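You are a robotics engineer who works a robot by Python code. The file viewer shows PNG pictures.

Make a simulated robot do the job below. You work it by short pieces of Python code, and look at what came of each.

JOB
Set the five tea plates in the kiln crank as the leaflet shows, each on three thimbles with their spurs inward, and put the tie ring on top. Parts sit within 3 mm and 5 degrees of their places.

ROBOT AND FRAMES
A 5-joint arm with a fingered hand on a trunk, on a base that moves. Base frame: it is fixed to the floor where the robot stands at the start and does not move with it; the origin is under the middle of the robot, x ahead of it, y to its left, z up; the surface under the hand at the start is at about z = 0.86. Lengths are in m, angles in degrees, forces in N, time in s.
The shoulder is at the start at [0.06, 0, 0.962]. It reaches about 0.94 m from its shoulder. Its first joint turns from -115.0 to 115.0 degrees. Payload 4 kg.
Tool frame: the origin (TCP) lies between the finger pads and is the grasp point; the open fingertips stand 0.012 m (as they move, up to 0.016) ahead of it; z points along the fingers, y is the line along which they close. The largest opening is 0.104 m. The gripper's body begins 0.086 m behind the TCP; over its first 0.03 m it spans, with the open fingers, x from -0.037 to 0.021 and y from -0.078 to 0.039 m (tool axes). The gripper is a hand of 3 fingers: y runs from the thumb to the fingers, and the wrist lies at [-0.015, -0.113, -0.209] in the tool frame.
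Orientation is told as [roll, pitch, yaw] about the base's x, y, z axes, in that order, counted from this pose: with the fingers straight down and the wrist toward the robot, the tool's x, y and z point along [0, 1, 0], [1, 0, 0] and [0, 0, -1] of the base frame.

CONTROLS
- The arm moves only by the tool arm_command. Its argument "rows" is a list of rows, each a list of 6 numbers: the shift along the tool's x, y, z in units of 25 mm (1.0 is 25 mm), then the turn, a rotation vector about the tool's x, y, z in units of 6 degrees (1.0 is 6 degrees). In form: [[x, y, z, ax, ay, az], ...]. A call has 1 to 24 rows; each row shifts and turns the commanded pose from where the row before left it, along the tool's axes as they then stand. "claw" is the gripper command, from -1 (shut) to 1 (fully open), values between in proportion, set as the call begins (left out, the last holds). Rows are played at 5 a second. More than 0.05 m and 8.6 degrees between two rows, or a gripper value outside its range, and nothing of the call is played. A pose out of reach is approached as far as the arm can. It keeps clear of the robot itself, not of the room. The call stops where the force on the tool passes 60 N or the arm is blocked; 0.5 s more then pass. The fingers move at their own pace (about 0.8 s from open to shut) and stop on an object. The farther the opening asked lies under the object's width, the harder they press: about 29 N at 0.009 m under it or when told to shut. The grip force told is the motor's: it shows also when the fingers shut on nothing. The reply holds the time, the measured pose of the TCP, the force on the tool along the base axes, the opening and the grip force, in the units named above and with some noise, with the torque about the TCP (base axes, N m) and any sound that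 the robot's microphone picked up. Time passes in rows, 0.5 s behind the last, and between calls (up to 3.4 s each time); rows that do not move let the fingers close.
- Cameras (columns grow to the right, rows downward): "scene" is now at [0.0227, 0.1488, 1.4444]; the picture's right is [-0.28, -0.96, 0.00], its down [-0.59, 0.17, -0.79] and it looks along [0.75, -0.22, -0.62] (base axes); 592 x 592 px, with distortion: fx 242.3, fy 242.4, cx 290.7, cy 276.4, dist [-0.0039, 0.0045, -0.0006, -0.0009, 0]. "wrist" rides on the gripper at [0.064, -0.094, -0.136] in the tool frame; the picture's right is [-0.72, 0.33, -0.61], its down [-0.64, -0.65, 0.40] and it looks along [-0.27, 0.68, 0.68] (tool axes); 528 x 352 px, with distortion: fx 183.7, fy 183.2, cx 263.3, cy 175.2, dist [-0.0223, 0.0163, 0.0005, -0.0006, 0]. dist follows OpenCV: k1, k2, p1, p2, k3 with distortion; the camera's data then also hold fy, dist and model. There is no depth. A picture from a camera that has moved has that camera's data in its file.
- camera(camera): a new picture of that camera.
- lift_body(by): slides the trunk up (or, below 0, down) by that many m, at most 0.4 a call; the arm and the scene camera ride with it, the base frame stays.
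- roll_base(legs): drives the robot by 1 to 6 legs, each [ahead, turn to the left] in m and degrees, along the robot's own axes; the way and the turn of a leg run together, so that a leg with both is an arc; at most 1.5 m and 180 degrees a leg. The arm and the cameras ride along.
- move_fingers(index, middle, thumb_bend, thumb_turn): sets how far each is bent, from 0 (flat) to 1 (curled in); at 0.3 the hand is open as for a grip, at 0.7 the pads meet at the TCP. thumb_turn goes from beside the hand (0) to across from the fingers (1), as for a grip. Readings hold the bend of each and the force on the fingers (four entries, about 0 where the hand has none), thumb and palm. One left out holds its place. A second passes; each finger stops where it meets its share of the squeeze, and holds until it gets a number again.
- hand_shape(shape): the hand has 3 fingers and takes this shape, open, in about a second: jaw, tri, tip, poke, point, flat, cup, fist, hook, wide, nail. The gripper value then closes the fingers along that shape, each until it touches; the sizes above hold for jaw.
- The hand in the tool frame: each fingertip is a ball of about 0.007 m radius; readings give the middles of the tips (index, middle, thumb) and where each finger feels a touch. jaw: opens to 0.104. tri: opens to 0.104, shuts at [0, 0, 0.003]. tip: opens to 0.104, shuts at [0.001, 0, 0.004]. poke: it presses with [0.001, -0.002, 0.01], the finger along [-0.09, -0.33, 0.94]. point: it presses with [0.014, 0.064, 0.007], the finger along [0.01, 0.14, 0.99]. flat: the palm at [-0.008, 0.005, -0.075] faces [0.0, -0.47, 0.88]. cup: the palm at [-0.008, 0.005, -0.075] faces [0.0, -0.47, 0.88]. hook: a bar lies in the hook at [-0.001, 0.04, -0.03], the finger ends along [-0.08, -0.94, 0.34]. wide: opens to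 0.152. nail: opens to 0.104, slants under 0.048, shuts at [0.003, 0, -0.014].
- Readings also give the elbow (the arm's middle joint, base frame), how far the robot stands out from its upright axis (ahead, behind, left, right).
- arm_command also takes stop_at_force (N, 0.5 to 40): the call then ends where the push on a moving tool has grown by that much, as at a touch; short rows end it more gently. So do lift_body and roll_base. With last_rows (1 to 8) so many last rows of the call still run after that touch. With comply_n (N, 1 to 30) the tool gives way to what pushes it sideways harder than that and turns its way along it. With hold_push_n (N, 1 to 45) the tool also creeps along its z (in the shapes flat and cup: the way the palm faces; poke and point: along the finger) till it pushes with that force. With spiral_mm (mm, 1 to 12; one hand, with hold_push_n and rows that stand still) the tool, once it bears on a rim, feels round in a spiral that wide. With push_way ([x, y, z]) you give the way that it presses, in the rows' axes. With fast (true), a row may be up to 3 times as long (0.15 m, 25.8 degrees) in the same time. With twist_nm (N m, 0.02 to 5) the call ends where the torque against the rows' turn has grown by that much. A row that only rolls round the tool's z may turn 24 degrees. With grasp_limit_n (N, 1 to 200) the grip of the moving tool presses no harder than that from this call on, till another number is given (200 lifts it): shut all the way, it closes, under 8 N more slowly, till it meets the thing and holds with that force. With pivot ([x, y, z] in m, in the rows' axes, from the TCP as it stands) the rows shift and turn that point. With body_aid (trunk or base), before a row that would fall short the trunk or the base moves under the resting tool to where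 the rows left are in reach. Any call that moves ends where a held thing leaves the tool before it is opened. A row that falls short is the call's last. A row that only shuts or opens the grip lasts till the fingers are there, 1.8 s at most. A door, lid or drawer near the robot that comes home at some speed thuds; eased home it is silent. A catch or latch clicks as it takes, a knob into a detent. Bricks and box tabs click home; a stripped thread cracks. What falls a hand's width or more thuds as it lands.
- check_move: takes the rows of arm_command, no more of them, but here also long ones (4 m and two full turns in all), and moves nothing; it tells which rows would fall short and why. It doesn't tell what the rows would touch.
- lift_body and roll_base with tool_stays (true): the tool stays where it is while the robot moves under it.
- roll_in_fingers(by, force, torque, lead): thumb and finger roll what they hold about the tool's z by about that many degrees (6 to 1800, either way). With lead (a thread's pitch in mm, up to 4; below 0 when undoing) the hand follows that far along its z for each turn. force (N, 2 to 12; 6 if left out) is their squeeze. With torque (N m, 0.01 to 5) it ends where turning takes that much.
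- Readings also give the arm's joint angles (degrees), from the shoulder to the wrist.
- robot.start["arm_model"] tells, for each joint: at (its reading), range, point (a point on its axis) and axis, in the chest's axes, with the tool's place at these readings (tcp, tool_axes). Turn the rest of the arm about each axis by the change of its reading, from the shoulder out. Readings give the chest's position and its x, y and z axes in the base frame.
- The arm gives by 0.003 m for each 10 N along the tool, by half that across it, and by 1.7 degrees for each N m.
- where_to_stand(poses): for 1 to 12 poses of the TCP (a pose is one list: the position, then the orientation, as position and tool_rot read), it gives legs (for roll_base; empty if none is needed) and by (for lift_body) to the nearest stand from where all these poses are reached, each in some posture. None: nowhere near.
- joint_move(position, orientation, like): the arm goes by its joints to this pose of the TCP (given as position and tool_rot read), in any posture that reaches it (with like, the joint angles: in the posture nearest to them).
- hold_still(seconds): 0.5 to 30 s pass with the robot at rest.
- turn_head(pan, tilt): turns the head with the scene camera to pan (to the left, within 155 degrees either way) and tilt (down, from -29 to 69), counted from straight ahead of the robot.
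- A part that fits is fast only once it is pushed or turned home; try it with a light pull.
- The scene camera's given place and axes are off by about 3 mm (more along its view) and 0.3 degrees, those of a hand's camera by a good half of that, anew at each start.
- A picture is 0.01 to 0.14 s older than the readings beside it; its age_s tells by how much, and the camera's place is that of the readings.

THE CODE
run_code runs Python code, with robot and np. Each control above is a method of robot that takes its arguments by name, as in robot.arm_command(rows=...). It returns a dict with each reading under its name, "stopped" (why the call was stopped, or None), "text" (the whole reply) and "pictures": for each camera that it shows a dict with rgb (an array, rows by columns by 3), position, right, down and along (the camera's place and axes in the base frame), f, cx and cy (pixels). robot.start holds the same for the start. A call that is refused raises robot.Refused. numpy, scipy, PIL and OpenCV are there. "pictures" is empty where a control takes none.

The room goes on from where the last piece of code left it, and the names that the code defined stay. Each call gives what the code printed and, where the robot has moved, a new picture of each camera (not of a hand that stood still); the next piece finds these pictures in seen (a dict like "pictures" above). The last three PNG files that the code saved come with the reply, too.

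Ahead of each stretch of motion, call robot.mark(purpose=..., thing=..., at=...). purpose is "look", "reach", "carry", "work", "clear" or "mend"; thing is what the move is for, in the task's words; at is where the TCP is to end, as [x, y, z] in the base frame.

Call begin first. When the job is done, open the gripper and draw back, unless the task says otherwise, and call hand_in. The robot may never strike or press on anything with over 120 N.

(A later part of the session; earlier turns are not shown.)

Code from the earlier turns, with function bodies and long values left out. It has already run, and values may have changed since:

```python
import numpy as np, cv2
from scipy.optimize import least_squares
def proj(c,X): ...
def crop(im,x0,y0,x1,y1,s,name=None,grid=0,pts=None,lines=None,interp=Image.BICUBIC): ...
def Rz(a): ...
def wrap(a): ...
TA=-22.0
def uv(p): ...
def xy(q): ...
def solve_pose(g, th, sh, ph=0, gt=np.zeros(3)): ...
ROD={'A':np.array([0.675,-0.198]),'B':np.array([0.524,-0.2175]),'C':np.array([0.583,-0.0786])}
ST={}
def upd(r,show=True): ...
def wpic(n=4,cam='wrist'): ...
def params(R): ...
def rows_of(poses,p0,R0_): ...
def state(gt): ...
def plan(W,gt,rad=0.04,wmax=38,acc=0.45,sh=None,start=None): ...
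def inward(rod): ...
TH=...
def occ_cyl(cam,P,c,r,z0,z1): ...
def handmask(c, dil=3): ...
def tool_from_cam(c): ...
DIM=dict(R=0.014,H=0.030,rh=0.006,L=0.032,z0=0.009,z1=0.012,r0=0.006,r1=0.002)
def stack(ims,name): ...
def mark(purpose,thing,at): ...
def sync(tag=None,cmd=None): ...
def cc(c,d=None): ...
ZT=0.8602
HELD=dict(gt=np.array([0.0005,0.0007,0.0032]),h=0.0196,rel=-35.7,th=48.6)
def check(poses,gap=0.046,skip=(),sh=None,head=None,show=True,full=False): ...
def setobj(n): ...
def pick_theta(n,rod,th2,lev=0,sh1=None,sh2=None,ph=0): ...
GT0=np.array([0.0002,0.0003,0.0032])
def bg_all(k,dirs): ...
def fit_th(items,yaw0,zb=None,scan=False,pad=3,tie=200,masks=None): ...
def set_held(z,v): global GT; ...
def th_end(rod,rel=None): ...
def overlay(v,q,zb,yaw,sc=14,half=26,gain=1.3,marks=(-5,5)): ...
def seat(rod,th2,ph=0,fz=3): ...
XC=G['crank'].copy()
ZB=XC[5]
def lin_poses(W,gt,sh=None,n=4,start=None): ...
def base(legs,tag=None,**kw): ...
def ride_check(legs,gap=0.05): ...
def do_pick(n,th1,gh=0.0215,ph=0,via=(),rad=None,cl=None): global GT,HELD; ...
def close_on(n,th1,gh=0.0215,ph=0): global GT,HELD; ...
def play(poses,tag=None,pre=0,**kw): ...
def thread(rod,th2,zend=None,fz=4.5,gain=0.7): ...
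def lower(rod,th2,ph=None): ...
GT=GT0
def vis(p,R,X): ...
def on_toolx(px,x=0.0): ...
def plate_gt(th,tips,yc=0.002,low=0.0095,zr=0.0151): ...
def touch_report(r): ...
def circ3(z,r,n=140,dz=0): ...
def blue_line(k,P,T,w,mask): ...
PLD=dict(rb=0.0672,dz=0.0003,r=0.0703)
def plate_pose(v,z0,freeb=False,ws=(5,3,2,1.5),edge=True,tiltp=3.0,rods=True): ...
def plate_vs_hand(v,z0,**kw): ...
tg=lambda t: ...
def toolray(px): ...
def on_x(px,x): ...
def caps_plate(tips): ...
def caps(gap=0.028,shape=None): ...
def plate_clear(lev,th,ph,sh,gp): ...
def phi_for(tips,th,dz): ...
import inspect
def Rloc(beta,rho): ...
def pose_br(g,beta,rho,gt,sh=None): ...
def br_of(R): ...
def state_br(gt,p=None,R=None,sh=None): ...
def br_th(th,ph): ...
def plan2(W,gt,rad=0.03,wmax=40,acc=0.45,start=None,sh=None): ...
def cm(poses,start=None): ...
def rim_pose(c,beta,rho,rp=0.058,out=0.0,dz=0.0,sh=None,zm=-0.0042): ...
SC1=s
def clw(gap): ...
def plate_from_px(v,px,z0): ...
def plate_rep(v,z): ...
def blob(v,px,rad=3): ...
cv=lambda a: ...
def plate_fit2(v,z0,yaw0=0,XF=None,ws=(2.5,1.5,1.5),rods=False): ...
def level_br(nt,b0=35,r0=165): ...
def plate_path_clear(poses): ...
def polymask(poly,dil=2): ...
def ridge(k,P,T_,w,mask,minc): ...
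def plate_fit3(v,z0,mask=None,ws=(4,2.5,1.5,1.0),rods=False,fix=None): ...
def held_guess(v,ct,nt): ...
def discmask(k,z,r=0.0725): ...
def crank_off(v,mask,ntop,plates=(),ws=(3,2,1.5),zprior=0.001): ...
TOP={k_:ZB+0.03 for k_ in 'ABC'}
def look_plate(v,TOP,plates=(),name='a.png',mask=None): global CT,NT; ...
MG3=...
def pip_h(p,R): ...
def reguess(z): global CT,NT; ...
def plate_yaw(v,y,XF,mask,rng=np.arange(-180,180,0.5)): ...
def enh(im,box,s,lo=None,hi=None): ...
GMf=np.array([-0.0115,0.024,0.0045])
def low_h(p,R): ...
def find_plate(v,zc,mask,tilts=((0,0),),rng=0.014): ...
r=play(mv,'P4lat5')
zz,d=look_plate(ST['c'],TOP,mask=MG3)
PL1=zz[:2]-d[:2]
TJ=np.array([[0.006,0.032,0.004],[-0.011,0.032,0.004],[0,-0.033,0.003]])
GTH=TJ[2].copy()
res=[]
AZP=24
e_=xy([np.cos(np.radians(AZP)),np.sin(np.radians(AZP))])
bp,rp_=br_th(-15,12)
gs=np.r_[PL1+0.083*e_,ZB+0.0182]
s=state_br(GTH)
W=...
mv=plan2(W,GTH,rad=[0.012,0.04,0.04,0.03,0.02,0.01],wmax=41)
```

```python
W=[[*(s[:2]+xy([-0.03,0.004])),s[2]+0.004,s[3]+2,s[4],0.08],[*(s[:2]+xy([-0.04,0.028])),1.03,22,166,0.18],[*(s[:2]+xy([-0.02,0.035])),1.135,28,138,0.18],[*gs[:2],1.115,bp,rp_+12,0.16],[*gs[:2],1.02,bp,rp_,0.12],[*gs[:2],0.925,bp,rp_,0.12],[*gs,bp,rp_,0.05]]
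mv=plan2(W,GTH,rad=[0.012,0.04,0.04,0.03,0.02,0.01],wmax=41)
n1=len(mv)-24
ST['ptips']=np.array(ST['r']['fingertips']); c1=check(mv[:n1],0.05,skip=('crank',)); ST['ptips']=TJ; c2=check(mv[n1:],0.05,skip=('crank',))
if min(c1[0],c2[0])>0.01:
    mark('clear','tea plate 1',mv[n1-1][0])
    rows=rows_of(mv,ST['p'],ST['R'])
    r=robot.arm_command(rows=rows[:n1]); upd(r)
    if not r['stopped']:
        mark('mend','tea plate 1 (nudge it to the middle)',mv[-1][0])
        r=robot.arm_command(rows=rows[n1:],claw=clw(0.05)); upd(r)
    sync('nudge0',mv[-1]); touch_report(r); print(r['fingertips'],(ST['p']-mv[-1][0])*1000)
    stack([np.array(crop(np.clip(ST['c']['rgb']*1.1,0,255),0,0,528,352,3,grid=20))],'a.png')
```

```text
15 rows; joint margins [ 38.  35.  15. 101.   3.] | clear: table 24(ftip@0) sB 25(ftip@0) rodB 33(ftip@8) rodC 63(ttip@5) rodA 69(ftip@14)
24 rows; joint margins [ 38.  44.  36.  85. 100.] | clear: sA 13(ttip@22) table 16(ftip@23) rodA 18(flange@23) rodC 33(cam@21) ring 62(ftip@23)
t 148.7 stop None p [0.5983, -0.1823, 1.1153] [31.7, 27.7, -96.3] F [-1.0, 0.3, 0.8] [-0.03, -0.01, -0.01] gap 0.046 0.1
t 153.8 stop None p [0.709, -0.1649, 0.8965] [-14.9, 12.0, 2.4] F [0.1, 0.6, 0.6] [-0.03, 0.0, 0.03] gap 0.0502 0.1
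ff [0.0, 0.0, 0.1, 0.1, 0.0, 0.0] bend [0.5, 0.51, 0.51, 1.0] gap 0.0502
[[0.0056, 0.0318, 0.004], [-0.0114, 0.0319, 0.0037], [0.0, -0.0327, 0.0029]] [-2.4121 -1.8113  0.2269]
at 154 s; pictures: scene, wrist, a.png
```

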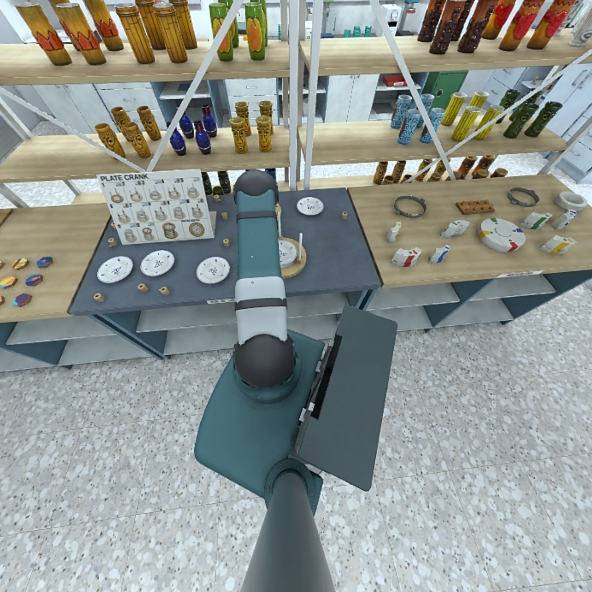

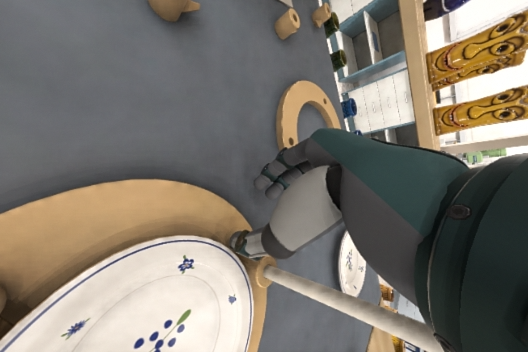

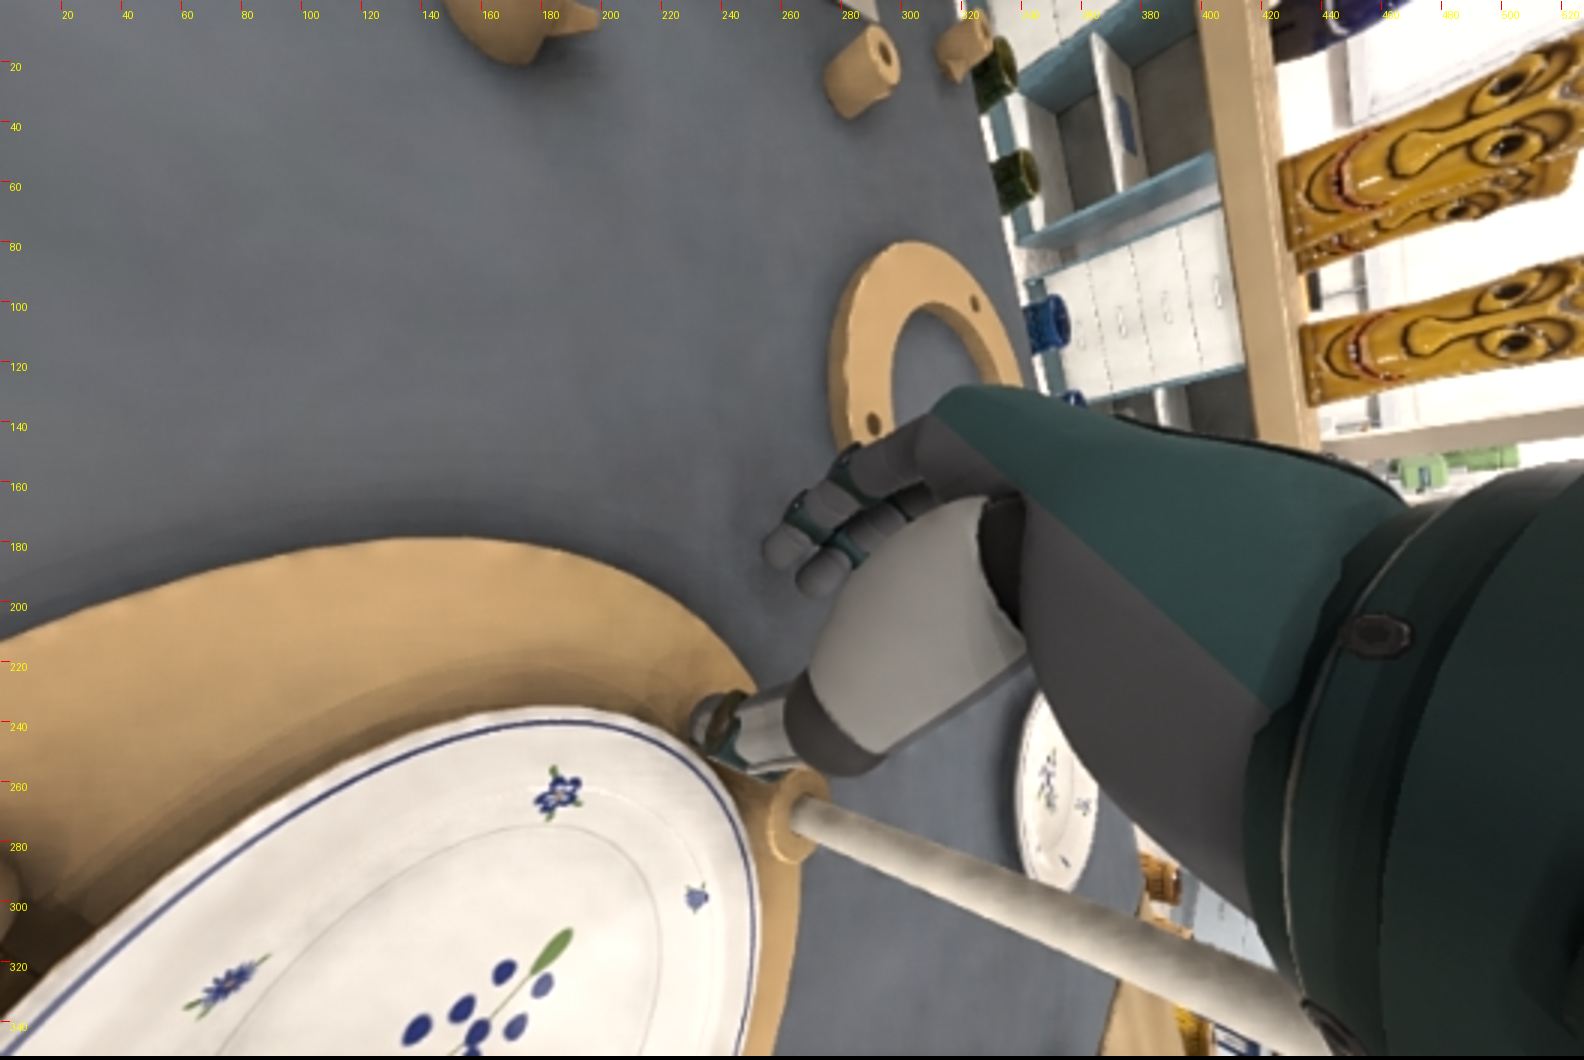

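```python
SEAT=0.0202
def plate_xy(v,c0,z,mask,ws=(5,3,1.5,1.0),freez=False):
    k=cc(v); y=np.r_[c0[:2],z,0,0]
    for w in ws:
        P,T_=circ3(y,PLD['rb']); e1,n1,ok1=ridge(k,P,T_,w,mask,10); P2,T2=circ3(y,0.0429,n=90,dz=-0.0092); e2,n2,ok2=ridge(k,P2,T2,min(w,2),mask,3); ok2&=w<2
        for q in ROD.values(): ok1&=~occ_cyl(k,P,q,0.008,0.87,1.06)&~occ_cyl(k,P,q,0.015,0.87,z+0.045); ok2&=~occ_cyl(k,P2,q,0.008,0.87,1.06)
        def f(x):
            y=np.r_[x,0,0]; return np.r_[((proj(k,circ3(y,PLD['rb'])[0])-e1)*n1).sum(1)[ok1],0.7*((proj(k,circ3(y,0.0429,n=90,dz=-0.0092)[0])-e2)*n2).sum(1)[ok2],(x[2]-z)*(300 if freez else 3e4)]
        s=least_squares(f,y[:3],x_scale=.001,loss='cauchy' if freez else 'soft_l1',f_scale=0.25*w); y[:3]=s.x
    return y,(int(ok1.sum()),int(ok2.sum()),np.median(np.abs(s.fun)).round(3)),np.vstack([e1[ok1],e2[ok2]])
def look_seated(v,lev,TOP,c0,mask=None,name='a.png'):
    mask=(handmask(v,3) if mask is None else mask); zp=ZB+0.03*lev+SEAT; y=np.r_[c0[:2],zp,0,0]
    d,pc=crank_off(v,mask,TOP,[ZB+0.03*l+SEAT+e for l in range(lev+1) for e in (0,-0.005)],zprior=0.0005)
    y,q_,pts=plate_xy(v,c0[:2]+d[:2],zp+d[2],mask,freez=True); off=y[:2]-XC[:2]-d[:2]; print(q_,'plate - crank (uv mm)',(uv(off)*1000).round(1),'z',round((y[2]-ZB-d[2]-0.03*lev)*1000,1))
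    stack([np.array(crop(np.clip(v['rgb']*1.1,0,255),0,0,528,352,3,pts=list(pts[::2])+list(pc)))],name); return off,d,y
v=ST['c']; off,d,y=look_seated(v,0,TOP,PL1)
p_,R_=tool_from_cam(v); t=p_+R_@np.array(v['tips'][2])-y[:3]; print('thumb r,az,z',np.hypot(*t[:2]),np.degrees(np.arctan2(t[1],t[0]))-TA,t[2])
```

```text
crank off mm [0.23 0.08 0.47] {'A': 33, 'B': 0, 'C': 0, 'base': 24, 'disc': 0} med 0.1
(58, 42, np.float64(0.024)) plate - crank (uv mm) [ 4.6 -0. ] z 19.5
thumb r,az,z 0.08025784475032285 23.497755167737793 -0.0015076673588803047
at 154 s; pictures: a.png
```

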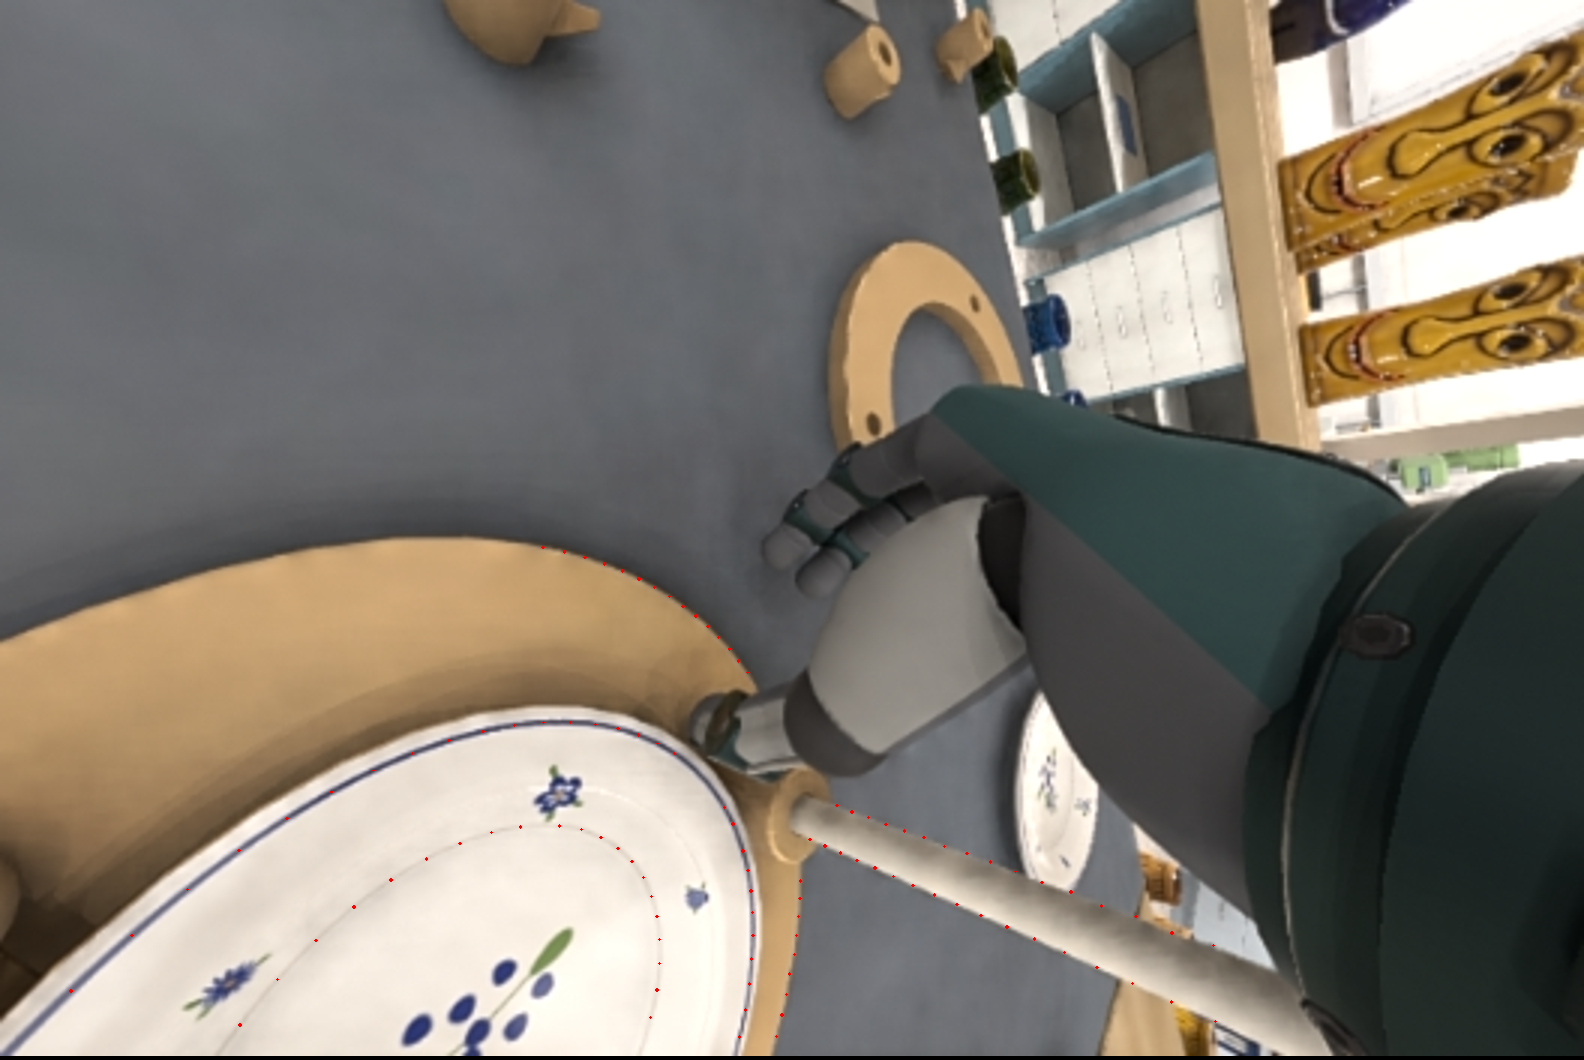

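```python
s=state_br(GTH); a=np.radians(174)
mv=plan2([[*(s[:2]+xy([0.007*np.cos(a),0.007*np.sin(a)])),s[2],s[3],s[4],0.012]],GTH); print(check(mv,0.05,skip=('crank',)))
r=play(mv,'nudge1'); touch_report(r)
v=ST['c']; off,d,y=look_seated(v,0,TOP,XC[:2]+xy([0.001,0]))
p_,R_=tool_from_cam(v); t=p_+R_@np.array(v['tips'][2])-y[:3]; print('thumb r,az,z',np.hypot(*t[:2]),np.degrees(np.arctan2(t[1],t[0]))-TA,t[2])
```

```text
5 rows; joint margins [ 49.  81.  67. 105. 140.] | clear: sA 12(ttip@0) table 16(ftip@0) rodA 16(flange@0) rodC 26(cam@4) ring 65(ftip@0)
(np.float64(0.011892714628772803), np.float64(48.69407359611637))
t 155.2 F [1.6, 0.3, -0.7] gap 0.0502 0.1  
  err mm [ 1.2  2.1 -1.1] deg [-0.13 -0.04  0.44]
ff [0.1, 0.1, 0.0, 0.0, 0.4, 0.0] bend [0.5, 0.51, 0.51, 1.0] gap 0.0502
[0.0056 0.0318 0.004 ] -
[-0.0114  0.0319  0.0037] -
[ 0.     -0.0327  0.0029] [-0.0009 -0.0407  0.0036] tip z 0.0391 touch z 0.0403
crank off mm [-0.01  0.99  0.43] {'A': 33, 'B': 0, 'C': 0, 'base': 23, 'disc': 0} med 0.09
(57, 44, np.float64(0.042)) plate - crank (uv mm) [ 3.3 -0.5] z 19.4
thumb r,az,z 0.07722563407956881 26.666957173124786 -0.002515875467868689
at 155 s; pictures: scene, wrist, a.png
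```

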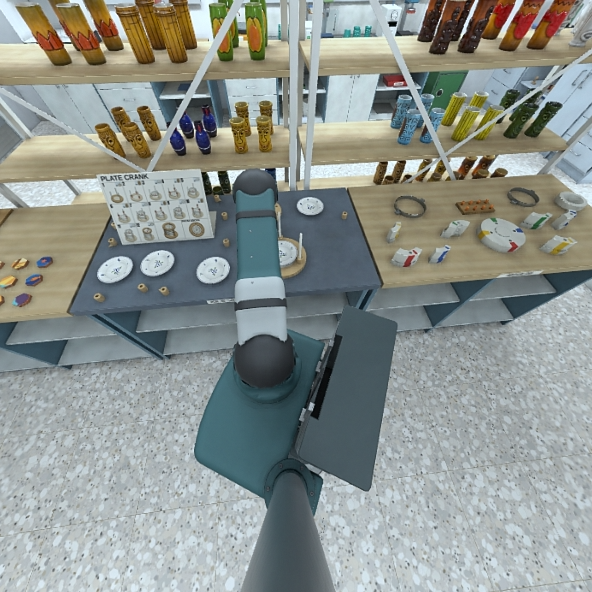

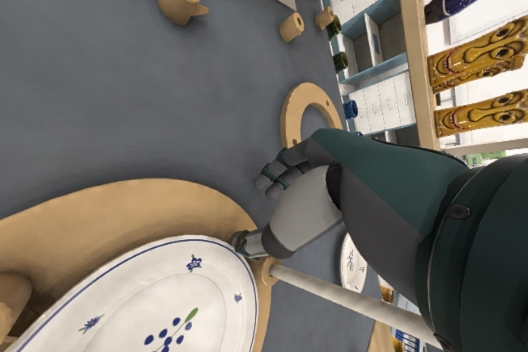

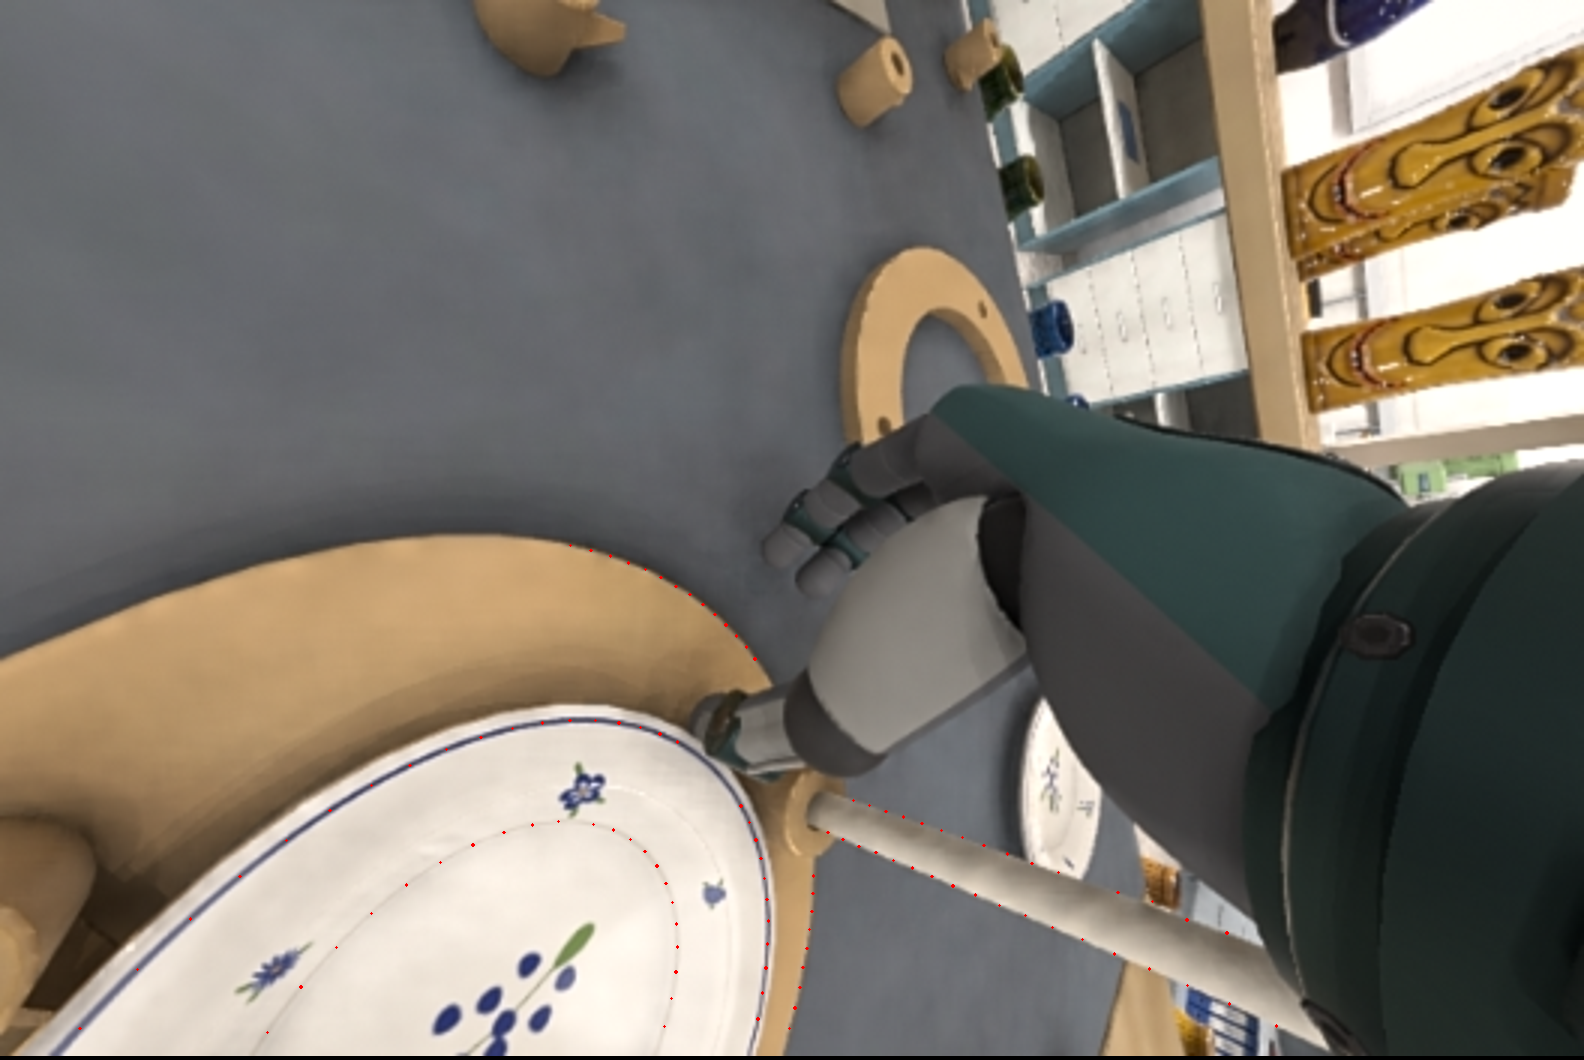

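```python
s=state_br(GTH); a=np.radians(182)
mv=plan2([[*(s[:2]+xy([0.003*np.cos(a),0.003*np.sin(a)])),s[2],s[3],s[4],0.010]],GTH)
r=play(mv,'nudge2'); touch_report(r)
v=ST['c']; off,d,y=look_seated(v,0,TOP,XC[:2]+xy([0.001,-0.001]))
w={**v,'rgb':wpic(12)['rgb']}
k=cc(w); L=[]
for a_ in (-5,0,5):
    f_=lambda P:proj(k,np.array(P)@Rz(inward('C')+a_).T+np.r_[ROD['C']+d[:2],ZB+d[2]])
    L.append(f_([[DIM['R'],0,DIM['t0']],[DIM['L'],0,DIM['t1']]]))
    if a_==0: L+=[f_([[0.0113,sg*DIM['w0'],DIM['z0']],[DIM['L'],sg*DIM['w1'],DIM['z1']]]) for sg in (1,-1)]
im=np.clip(w['rgb']*2.2,0,255); stack([np.hstack([np.array(crop(im,0,262,80,352,10)),np.array(crop(im,0,262,80,352,10,lines=L))])],'b.png')
```

```text
t 156.2 F [0.6, 0.2, -0.4] gap 0.0505 0.0  
  err mm [-0.5 -0.6  0.7] deg [ 0.03  0.04 -0.03]
ff [0.0, 0.0, 0.0, 0.0, 0.4, 0.1] bend [0.5, 0.51, 0.51, 1.0] gap 0.0505
[0.0056 0.0318 0.004 ] -
[-0.0114  0.0319  0.0037] -
[ 0.     -0.0327  0.0029] [-0.0006 -0.0406  0.0028] tip z 0.0398 touch z 0.0417
crank off mm [-0.16  0.91  1.25] {'A': 32, 'B': 0, 'C': 0, 'base': 26, 'disc': 0} med 0.07
(56, 44, np.float64(0.042)) plate - crank (uv mm) [ 0.6 -2.1] z 19.2
at 156 s; pictures: scene, wrist, a.png, b.png
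```

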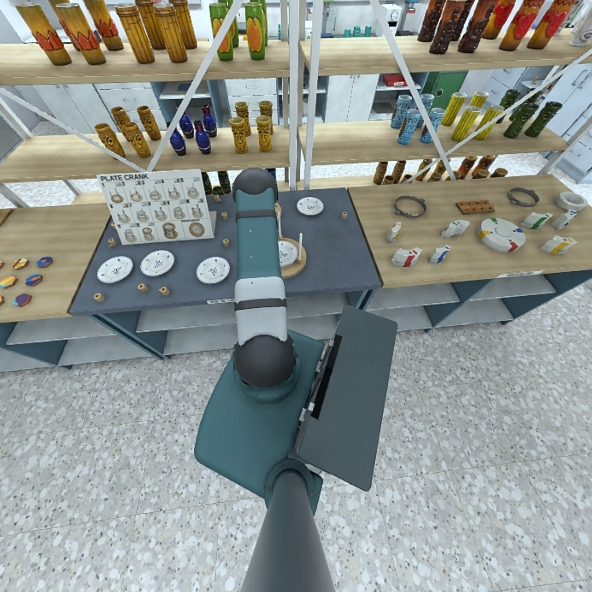

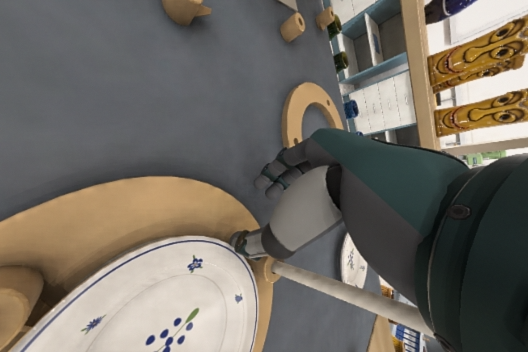

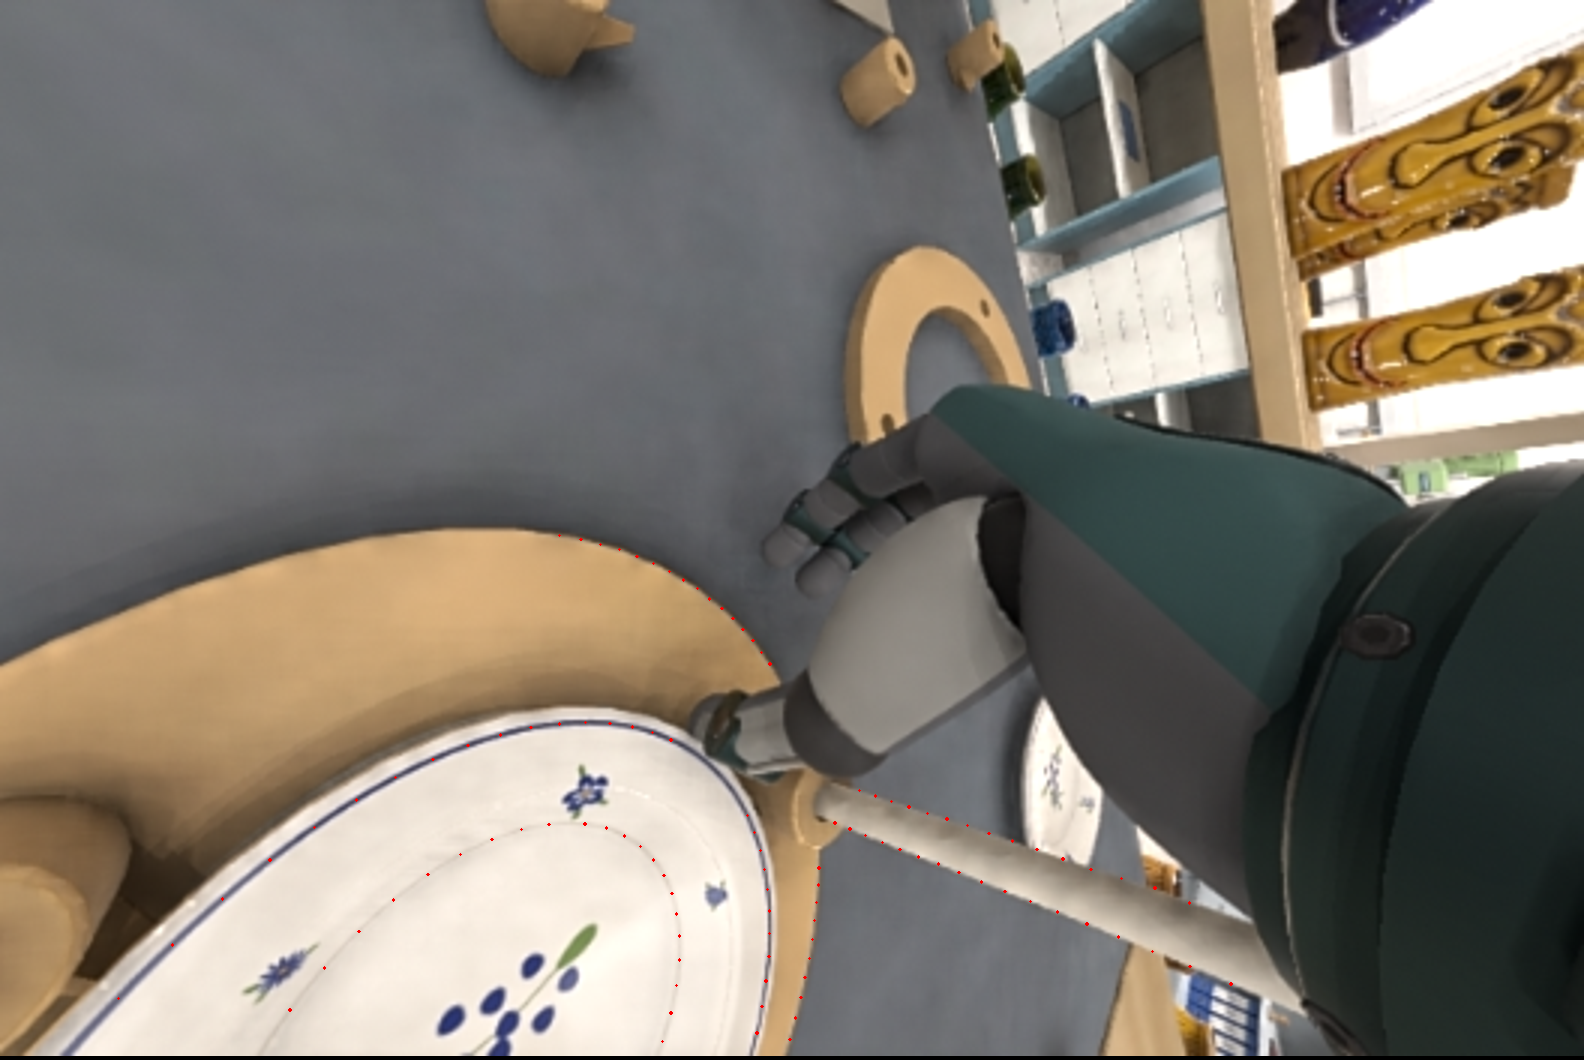

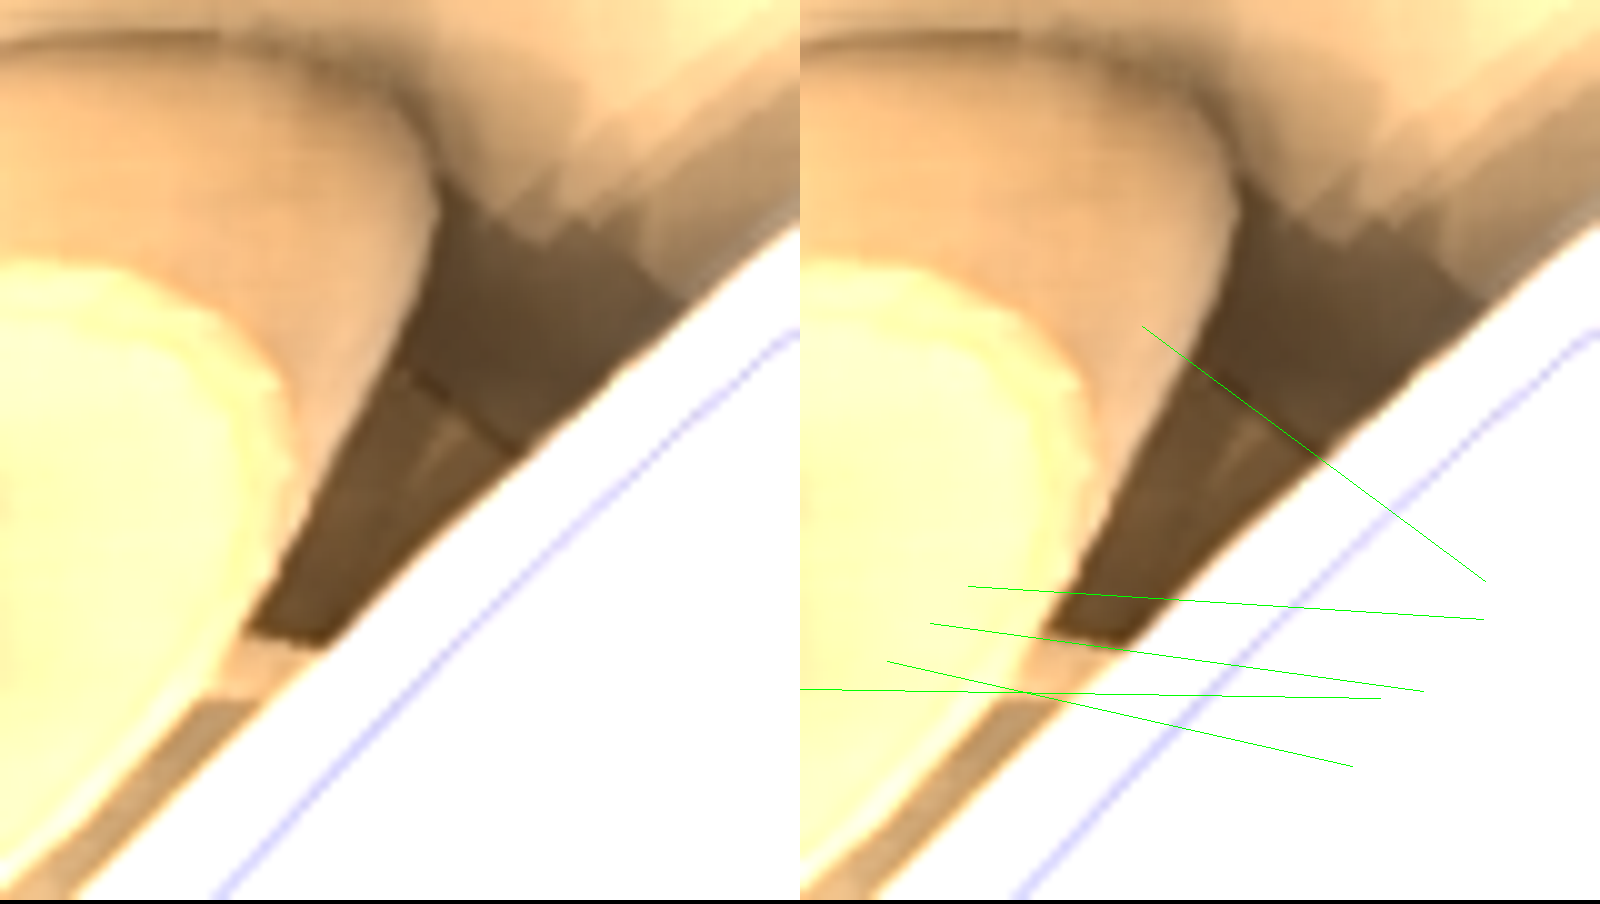

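```python
ST['plate_top']=ZB+SEAT; ST['plate_c']=XC[:2]+off; PLOFF={0:uv(off)*1000}
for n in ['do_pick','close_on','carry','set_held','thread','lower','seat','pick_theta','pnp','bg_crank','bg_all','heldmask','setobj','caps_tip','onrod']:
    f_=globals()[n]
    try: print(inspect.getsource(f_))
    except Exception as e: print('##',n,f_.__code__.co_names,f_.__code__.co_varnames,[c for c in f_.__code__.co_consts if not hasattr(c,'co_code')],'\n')
print(HELD,GT0,GT)
```

```text
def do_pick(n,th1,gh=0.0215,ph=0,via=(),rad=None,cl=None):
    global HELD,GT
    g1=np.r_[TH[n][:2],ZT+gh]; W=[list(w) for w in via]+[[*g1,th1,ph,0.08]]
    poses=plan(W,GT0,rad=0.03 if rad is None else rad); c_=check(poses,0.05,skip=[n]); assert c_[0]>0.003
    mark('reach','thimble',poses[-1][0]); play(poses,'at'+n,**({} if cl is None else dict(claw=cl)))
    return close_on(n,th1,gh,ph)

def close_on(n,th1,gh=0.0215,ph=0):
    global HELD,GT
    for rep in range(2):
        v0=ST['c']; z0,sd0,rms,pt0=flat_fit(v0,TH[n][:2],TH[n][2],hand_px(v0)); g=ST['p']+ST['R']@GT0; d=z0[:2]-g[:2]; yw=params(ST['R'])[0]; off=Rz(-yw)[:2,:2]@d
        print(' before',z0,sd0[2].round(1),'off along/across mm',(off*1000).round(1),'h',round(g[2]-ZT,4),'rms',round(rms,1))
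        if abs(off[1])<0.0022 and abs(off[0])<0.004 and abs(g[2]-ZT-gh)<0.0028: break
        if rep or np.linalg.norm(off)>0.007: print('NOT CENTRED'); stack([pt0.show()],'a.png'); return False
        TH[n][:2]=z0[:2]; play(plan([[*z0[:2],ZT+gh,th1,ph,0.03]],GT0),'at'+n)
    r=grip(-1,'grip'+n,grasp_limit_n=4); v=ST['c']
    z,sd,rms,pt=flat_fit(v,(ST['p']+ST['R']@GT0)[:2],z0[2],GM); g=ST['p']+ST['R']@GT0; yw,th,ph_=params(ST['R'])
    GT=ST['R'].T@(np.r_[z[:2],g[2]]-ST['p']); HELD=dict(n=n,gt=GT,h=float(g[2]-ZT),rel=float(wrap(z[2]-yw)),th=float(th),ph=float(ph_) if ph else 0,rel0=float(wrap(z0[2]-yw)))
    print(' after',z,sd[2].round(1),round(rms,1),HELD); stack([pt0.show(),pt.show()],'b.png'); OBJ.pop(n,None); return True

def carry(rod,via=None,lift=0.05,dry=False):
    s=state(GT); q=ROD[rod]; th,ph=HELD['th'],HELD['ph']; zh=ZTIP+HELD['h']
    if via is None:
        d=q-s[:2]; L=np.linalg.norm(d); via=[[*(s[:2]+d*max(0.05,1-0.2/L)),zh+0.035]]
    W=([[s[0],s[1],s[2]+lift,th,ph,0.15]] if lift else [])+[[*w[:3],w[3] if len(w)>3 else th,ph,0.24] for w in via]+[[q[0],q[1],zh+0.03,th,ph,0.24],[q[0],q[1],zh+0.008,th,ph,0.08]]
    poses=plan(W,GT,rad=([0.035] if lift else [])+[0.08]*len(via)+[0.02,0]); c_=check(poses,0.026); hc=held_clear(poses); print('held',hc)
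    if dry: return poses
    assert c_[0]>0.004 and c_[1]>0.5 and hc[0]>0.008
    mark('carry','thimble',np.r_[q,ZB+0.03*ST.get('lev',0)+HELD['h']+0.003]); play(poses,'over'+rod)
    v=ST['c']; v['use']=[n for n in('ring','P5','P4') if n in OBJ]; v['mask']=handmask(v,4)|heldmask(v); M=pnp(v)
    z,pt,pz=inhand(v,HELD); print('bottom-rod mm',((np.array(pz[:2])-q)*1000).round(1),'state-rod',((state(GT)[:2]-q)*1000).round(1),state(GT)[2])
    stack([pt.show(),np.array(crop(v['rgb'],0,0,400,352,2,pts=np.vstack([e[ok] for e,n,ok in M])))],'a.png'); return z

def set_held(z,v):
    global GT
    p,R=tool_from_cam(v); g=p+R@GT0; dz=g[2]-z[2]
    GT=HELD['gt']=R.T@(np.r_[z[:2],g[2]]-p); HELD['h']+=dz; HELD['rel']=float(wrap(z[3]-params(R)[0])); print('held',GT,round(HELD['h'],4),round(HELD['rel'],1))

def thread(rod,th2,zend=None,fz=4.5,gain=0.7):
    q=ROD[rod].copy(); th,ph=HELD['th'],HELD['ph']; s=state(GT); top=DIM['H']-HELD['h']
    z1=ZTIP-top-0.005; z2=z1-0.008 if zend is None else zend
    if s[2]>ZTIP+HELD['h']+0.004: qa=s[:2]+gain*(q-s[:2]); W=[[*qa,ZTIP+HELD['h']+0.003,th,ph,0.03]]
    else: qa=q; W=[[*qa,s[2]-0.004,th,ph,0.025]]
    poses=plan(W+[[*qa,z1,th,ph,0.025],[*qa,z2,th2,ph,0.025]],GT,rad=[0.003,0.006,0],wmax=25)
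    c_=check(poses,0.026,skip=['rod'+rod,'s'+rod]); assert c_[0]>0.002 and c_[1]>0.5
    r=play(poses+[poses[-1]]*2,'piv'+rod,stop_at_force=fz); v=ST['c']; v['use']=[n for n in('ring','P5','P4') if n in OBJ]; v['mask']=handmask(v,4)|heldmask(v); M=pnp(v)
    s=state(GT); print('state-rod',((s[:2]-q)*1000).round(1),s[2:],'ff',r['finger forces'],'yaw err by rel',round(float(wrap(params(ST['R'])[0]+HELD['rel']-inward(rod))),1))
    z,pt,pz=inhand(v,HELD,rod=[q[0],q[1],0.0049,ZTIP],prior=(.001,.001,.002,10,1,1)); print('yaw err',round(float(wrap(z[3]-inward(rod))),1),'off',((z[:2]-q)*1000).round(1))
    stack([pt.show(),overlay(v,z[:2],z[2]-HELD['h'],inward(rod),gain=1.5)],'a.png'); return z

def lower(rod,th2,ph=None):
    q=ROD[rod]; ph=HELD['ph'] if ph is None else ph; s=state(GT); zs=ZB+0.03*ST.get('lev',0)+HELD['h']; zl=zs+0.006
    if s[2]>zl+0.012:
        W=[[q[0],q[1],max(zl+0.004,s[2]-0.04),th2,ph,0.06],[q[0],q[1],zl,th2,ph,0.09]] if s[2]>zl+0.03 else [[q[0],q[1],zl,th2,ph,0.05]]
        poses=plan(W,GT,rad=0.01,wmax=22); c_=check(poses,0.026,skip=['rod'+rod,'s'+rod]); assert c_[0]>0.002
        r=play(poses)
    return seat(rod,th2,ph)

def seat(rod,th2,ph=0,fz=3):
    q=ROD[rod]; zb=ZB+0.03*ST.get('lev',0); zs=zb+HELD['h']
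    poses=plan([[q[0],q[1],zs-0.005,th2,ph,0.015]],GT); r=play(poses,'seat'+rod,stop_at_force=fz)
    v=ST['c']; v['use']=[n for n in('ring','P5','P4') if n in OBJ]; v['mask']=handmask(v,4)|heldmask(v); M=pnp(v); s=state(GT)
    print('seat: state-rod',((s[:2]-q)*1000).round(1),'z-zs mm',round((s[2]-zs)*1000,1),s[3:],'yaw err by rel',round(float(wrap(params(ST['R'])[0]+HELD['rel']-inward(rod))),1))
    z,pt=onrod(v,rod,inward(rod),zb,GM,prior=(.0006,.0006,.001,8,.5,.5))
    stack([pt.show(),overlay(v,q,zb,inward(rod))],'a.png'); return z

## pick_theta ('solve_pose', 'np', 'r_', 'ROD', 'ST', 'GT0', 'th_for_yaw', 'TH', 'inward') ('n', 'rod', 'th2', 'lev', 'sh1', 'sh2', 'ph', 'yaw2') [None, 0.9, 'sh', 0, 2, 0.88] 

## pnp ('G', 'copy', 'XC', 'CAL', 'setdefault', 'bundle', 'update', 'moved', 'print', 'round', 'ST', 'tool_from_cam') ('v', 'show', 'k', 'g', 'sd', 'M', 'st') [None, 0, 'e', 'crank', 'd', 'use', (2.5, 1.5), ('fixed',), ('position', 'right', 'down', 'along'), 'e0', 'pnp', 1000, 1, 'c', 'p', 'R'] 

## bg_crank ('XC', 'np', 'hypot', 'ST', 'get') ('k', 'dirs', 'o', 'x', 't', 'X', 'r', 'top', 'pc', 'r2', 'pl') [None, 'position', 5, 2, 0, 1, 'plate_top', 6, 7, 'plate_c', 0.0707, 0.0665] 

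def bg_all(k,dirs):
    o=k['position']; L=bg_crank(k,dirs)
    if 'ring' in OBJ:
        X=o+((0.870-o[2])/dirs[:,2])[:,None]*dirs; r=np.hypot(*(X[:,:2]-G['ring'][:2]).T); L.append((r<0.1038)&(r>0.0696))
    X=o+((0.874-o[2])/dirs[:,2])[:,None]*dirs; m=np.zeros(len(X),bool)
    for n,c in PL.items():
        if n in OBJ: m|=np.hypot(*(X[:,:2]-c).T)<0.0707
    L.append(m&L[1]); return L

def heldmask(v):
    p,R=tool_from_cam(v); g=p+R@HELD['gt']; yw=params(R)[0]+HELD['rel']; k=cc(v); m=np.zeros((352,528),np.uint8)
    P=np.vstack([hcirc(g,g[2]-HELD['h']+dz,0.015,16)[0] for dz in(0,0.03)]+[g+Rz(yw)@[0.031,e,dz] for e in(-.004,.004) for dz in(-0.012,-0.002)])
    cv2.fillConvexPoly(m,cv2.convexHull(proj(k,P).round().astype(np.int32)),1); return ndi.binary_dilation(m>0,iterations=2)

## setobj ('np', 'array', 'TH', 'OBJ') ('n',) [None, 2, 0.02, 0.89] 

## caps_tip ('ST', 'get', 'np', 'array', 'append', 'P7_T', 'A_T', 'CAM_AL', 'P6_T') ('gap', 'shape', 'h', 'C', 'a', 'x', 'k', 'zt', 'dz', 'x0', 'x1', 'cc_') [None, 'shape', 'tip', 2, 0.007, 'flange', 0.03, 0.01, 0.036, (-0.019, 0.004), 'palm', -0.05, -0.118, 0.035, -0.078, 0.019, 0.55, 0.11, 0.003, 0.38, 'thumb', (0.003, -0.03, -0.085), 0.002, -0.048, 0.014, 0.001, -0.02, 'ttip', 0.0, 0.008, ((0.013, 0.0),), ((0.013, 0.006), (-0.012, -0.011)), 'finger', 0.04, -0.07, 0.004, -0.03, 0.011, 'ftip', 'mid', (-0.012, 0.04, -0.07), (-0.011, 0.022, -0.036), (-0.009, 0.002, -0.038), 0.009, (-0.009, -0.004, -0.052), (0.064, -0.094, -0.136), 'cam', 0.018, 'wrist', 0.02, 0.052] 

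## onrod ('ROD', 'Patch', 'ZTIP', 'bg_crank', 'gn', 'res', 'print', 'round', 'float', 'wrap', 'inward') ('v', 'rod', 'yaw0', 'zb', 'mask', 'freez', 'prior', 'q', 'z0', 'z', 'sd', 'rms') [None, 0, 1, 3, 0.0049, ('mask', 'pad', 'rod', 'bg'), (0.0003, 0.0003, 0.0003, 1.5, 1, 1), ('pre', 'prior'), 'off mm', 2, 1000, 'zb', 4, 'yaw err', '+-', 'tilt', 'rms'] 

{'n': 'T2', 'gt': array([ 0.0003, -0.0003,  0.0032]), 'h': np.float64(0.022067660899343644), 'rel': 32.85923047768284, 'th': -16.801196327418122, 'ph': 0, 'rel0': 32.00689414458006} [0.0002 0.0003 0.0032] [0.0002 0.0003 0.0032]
at 156 s; pictures: none, as the robot has not moved
```

```python
v=ST['c']; ims=[]
for n in ('M1','M2','M3'):
    try:
        z,sd,rms,pats=fit_th([(v,np.array(TH[n][:2]))],TH[n][2]); print(n,'yaw',round(z[0]-TA,1),sd[0].round(1),'uv',uv(z[1:3]),'was',uv(TH[n][:2]),round(TH[n][2]-TA,1),round(rms,1)); ims.append(pats[0].show())
    except Exception as e: print(n,e)
for n in ('L1','L2','L3','L4'):
    z,sd,rms,pats=fit_th([(SC1,np.array(TH[n][:2]))],TH[n][2],scan=True); print(n,'yaw',round(z[0]-TA,1),sd[0].round(1),'uv',uv(z[1:3]),'was',uv(TH[n][:2]),round(TH[n][2]-TA,1),round(rms,1)); ims.append(pats[0].show())
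stack(ims,'a.png')
ST['ptips']=None
for th2 in (30,35,40,-40,-45): 
    p,R,yw,al=solve_pose(np.r_[ROD['C'],ZB+0.0515],th2,ST['sh'],0,GT0); ST['shape']='tip'
    print(th2,'th1',round(pick_theta('M1','C',th2),1),'rel',round(float(wrap(inward('C')-yw)),1),end=' '); check([(p,R)],0.05,skip=('sC',))
```

```text
M1 yaw -0.4 0.3 uv [0.7203 0.313 ] was [0.7176 0.3125] -1.6 3.1
M2 yaw -0.3 0.7 uv [0.9029 0.3294] was [0.9002 0.329 ] -1.2 3.2
M3 yaw -121.8 0.9 uv [1.047 0.379] was [1.0417 0.3781] -122.0 2.1
L1 yaw 49.4 39.4 uv [0.4795 0.7999] was [0.4781 0.8002] 79.1 2.2
L2 yaw 41.6 10.9 uv [0.5074 0.6399] was [0.5062 0.6404] 45.0 2.1
L3 yaw 65.1 2.4 uv [0.4831 0.5494] was [0.4817 0.5494] 66.6 2.1
L4 yaw 153.4 3.1 uv [0.7786 0.8354] was [0.7773 0.836 ] 142.0 3.4
30 th1 -5.5 rel -23.6 1 rows; joint margins [ 47.  66.  18.  72. 128.] | clear: rodC 15(mid@0) crank 44(ftip@0) rodB 60(palm@0) table 65(ttip@0) rodA 86(finger@0)
35 th1 -2.7 rel -19.7 1 rows; joint margins [ 47.  68.  17.  67. 123.] | clear: rodC 17(mid@0) crank 43(ftip@0) rodB 57(palm@0) table 65(ttip@0) sB 83(palm@0)
40 th1 -0.4 rel -16.4 1 rows; joint margins [ 46.  70.  17.  61. 118.] | clear: rodC 19(ftip@0) crank 43(ftip@0) rodB 56(palm@0) table 65(ttip@0) sB 78(palm@0)
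Traceback (most recent call last):
  File "code129", line 13, in <module>
    print(th2,'th1',round(pick_theta('M1','C',th2),1),'rel',round(float(wrap(inward('C')-yw)),1),end=' '); check([(p,R)],0.05,skip=('sC',))
                          ~~~~~~~~~~^^^^^^^^^^^^^^
ValueError: f(a) and f(b) must have different signs
at 156 s; pictures: none, as the robot has not moved
```

```python
TH['M1']=[*xy([0.7195,0.3125]),-0.4+TA]; TH['M2']=[*xy([0.902,0.329]),-0.3+TA]; TH['M3']=[*xy([1.046,0.379]),-121.8+TA]; TH['L4'][2]=148+TA
for n in ('M1','M2','M3'): setobj(n)
th1=pick_theta('M1','C',24); print(th1)
s=state(GT0); print(uv(s[:2]),s[2:]); ST['ptips']=TJ
best=[]
for du,dv,dz in [(a,b_,c) for a in (0.01,0.025,0.04) for b_ in (0.01,0.03,0.05) for c in (0.03,0.06,0.09)]:
    W=[[*(s[:2]+xy([du,dv])),s[2]+dz,s[3],s[4]-2,0.12],[*xy([0.728,0.265]),0.975,th1,2,0.2]]
    mv=plan(W,GT0,rad=0.03); rs,m=check(mv,0.05,skip=('crank',),show=False,full=True); best.append((round(min(rs[k][0] for k in ('rodA','rodC','leaf')),4),du,dv,dz,len(mv)))
print(sorted(best,reverse=True)[:6])
```

```text
-10.39966393670825
[0.7094 0.1141] [  0.8928 -15.0394  11.9571]
[(np.float64(0.0279), 0.01, 0.05, 0.03, 7), (np.float64(0.0264), 0.01, 0.03, 0.03, 7), (np.float64(0.0259), 0.01, 0.05, 0.06, 8), (np.float64(0.0257), 0.025, 0.05, 0.03, 8), (np.float64(0.0252), 0.025, 0.05, 0.06, 8), (np.float64(0.0249), 0.04, 0.05, 0.03, 8)]
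at 156 s; pictures: none, as the robot has not moved
```

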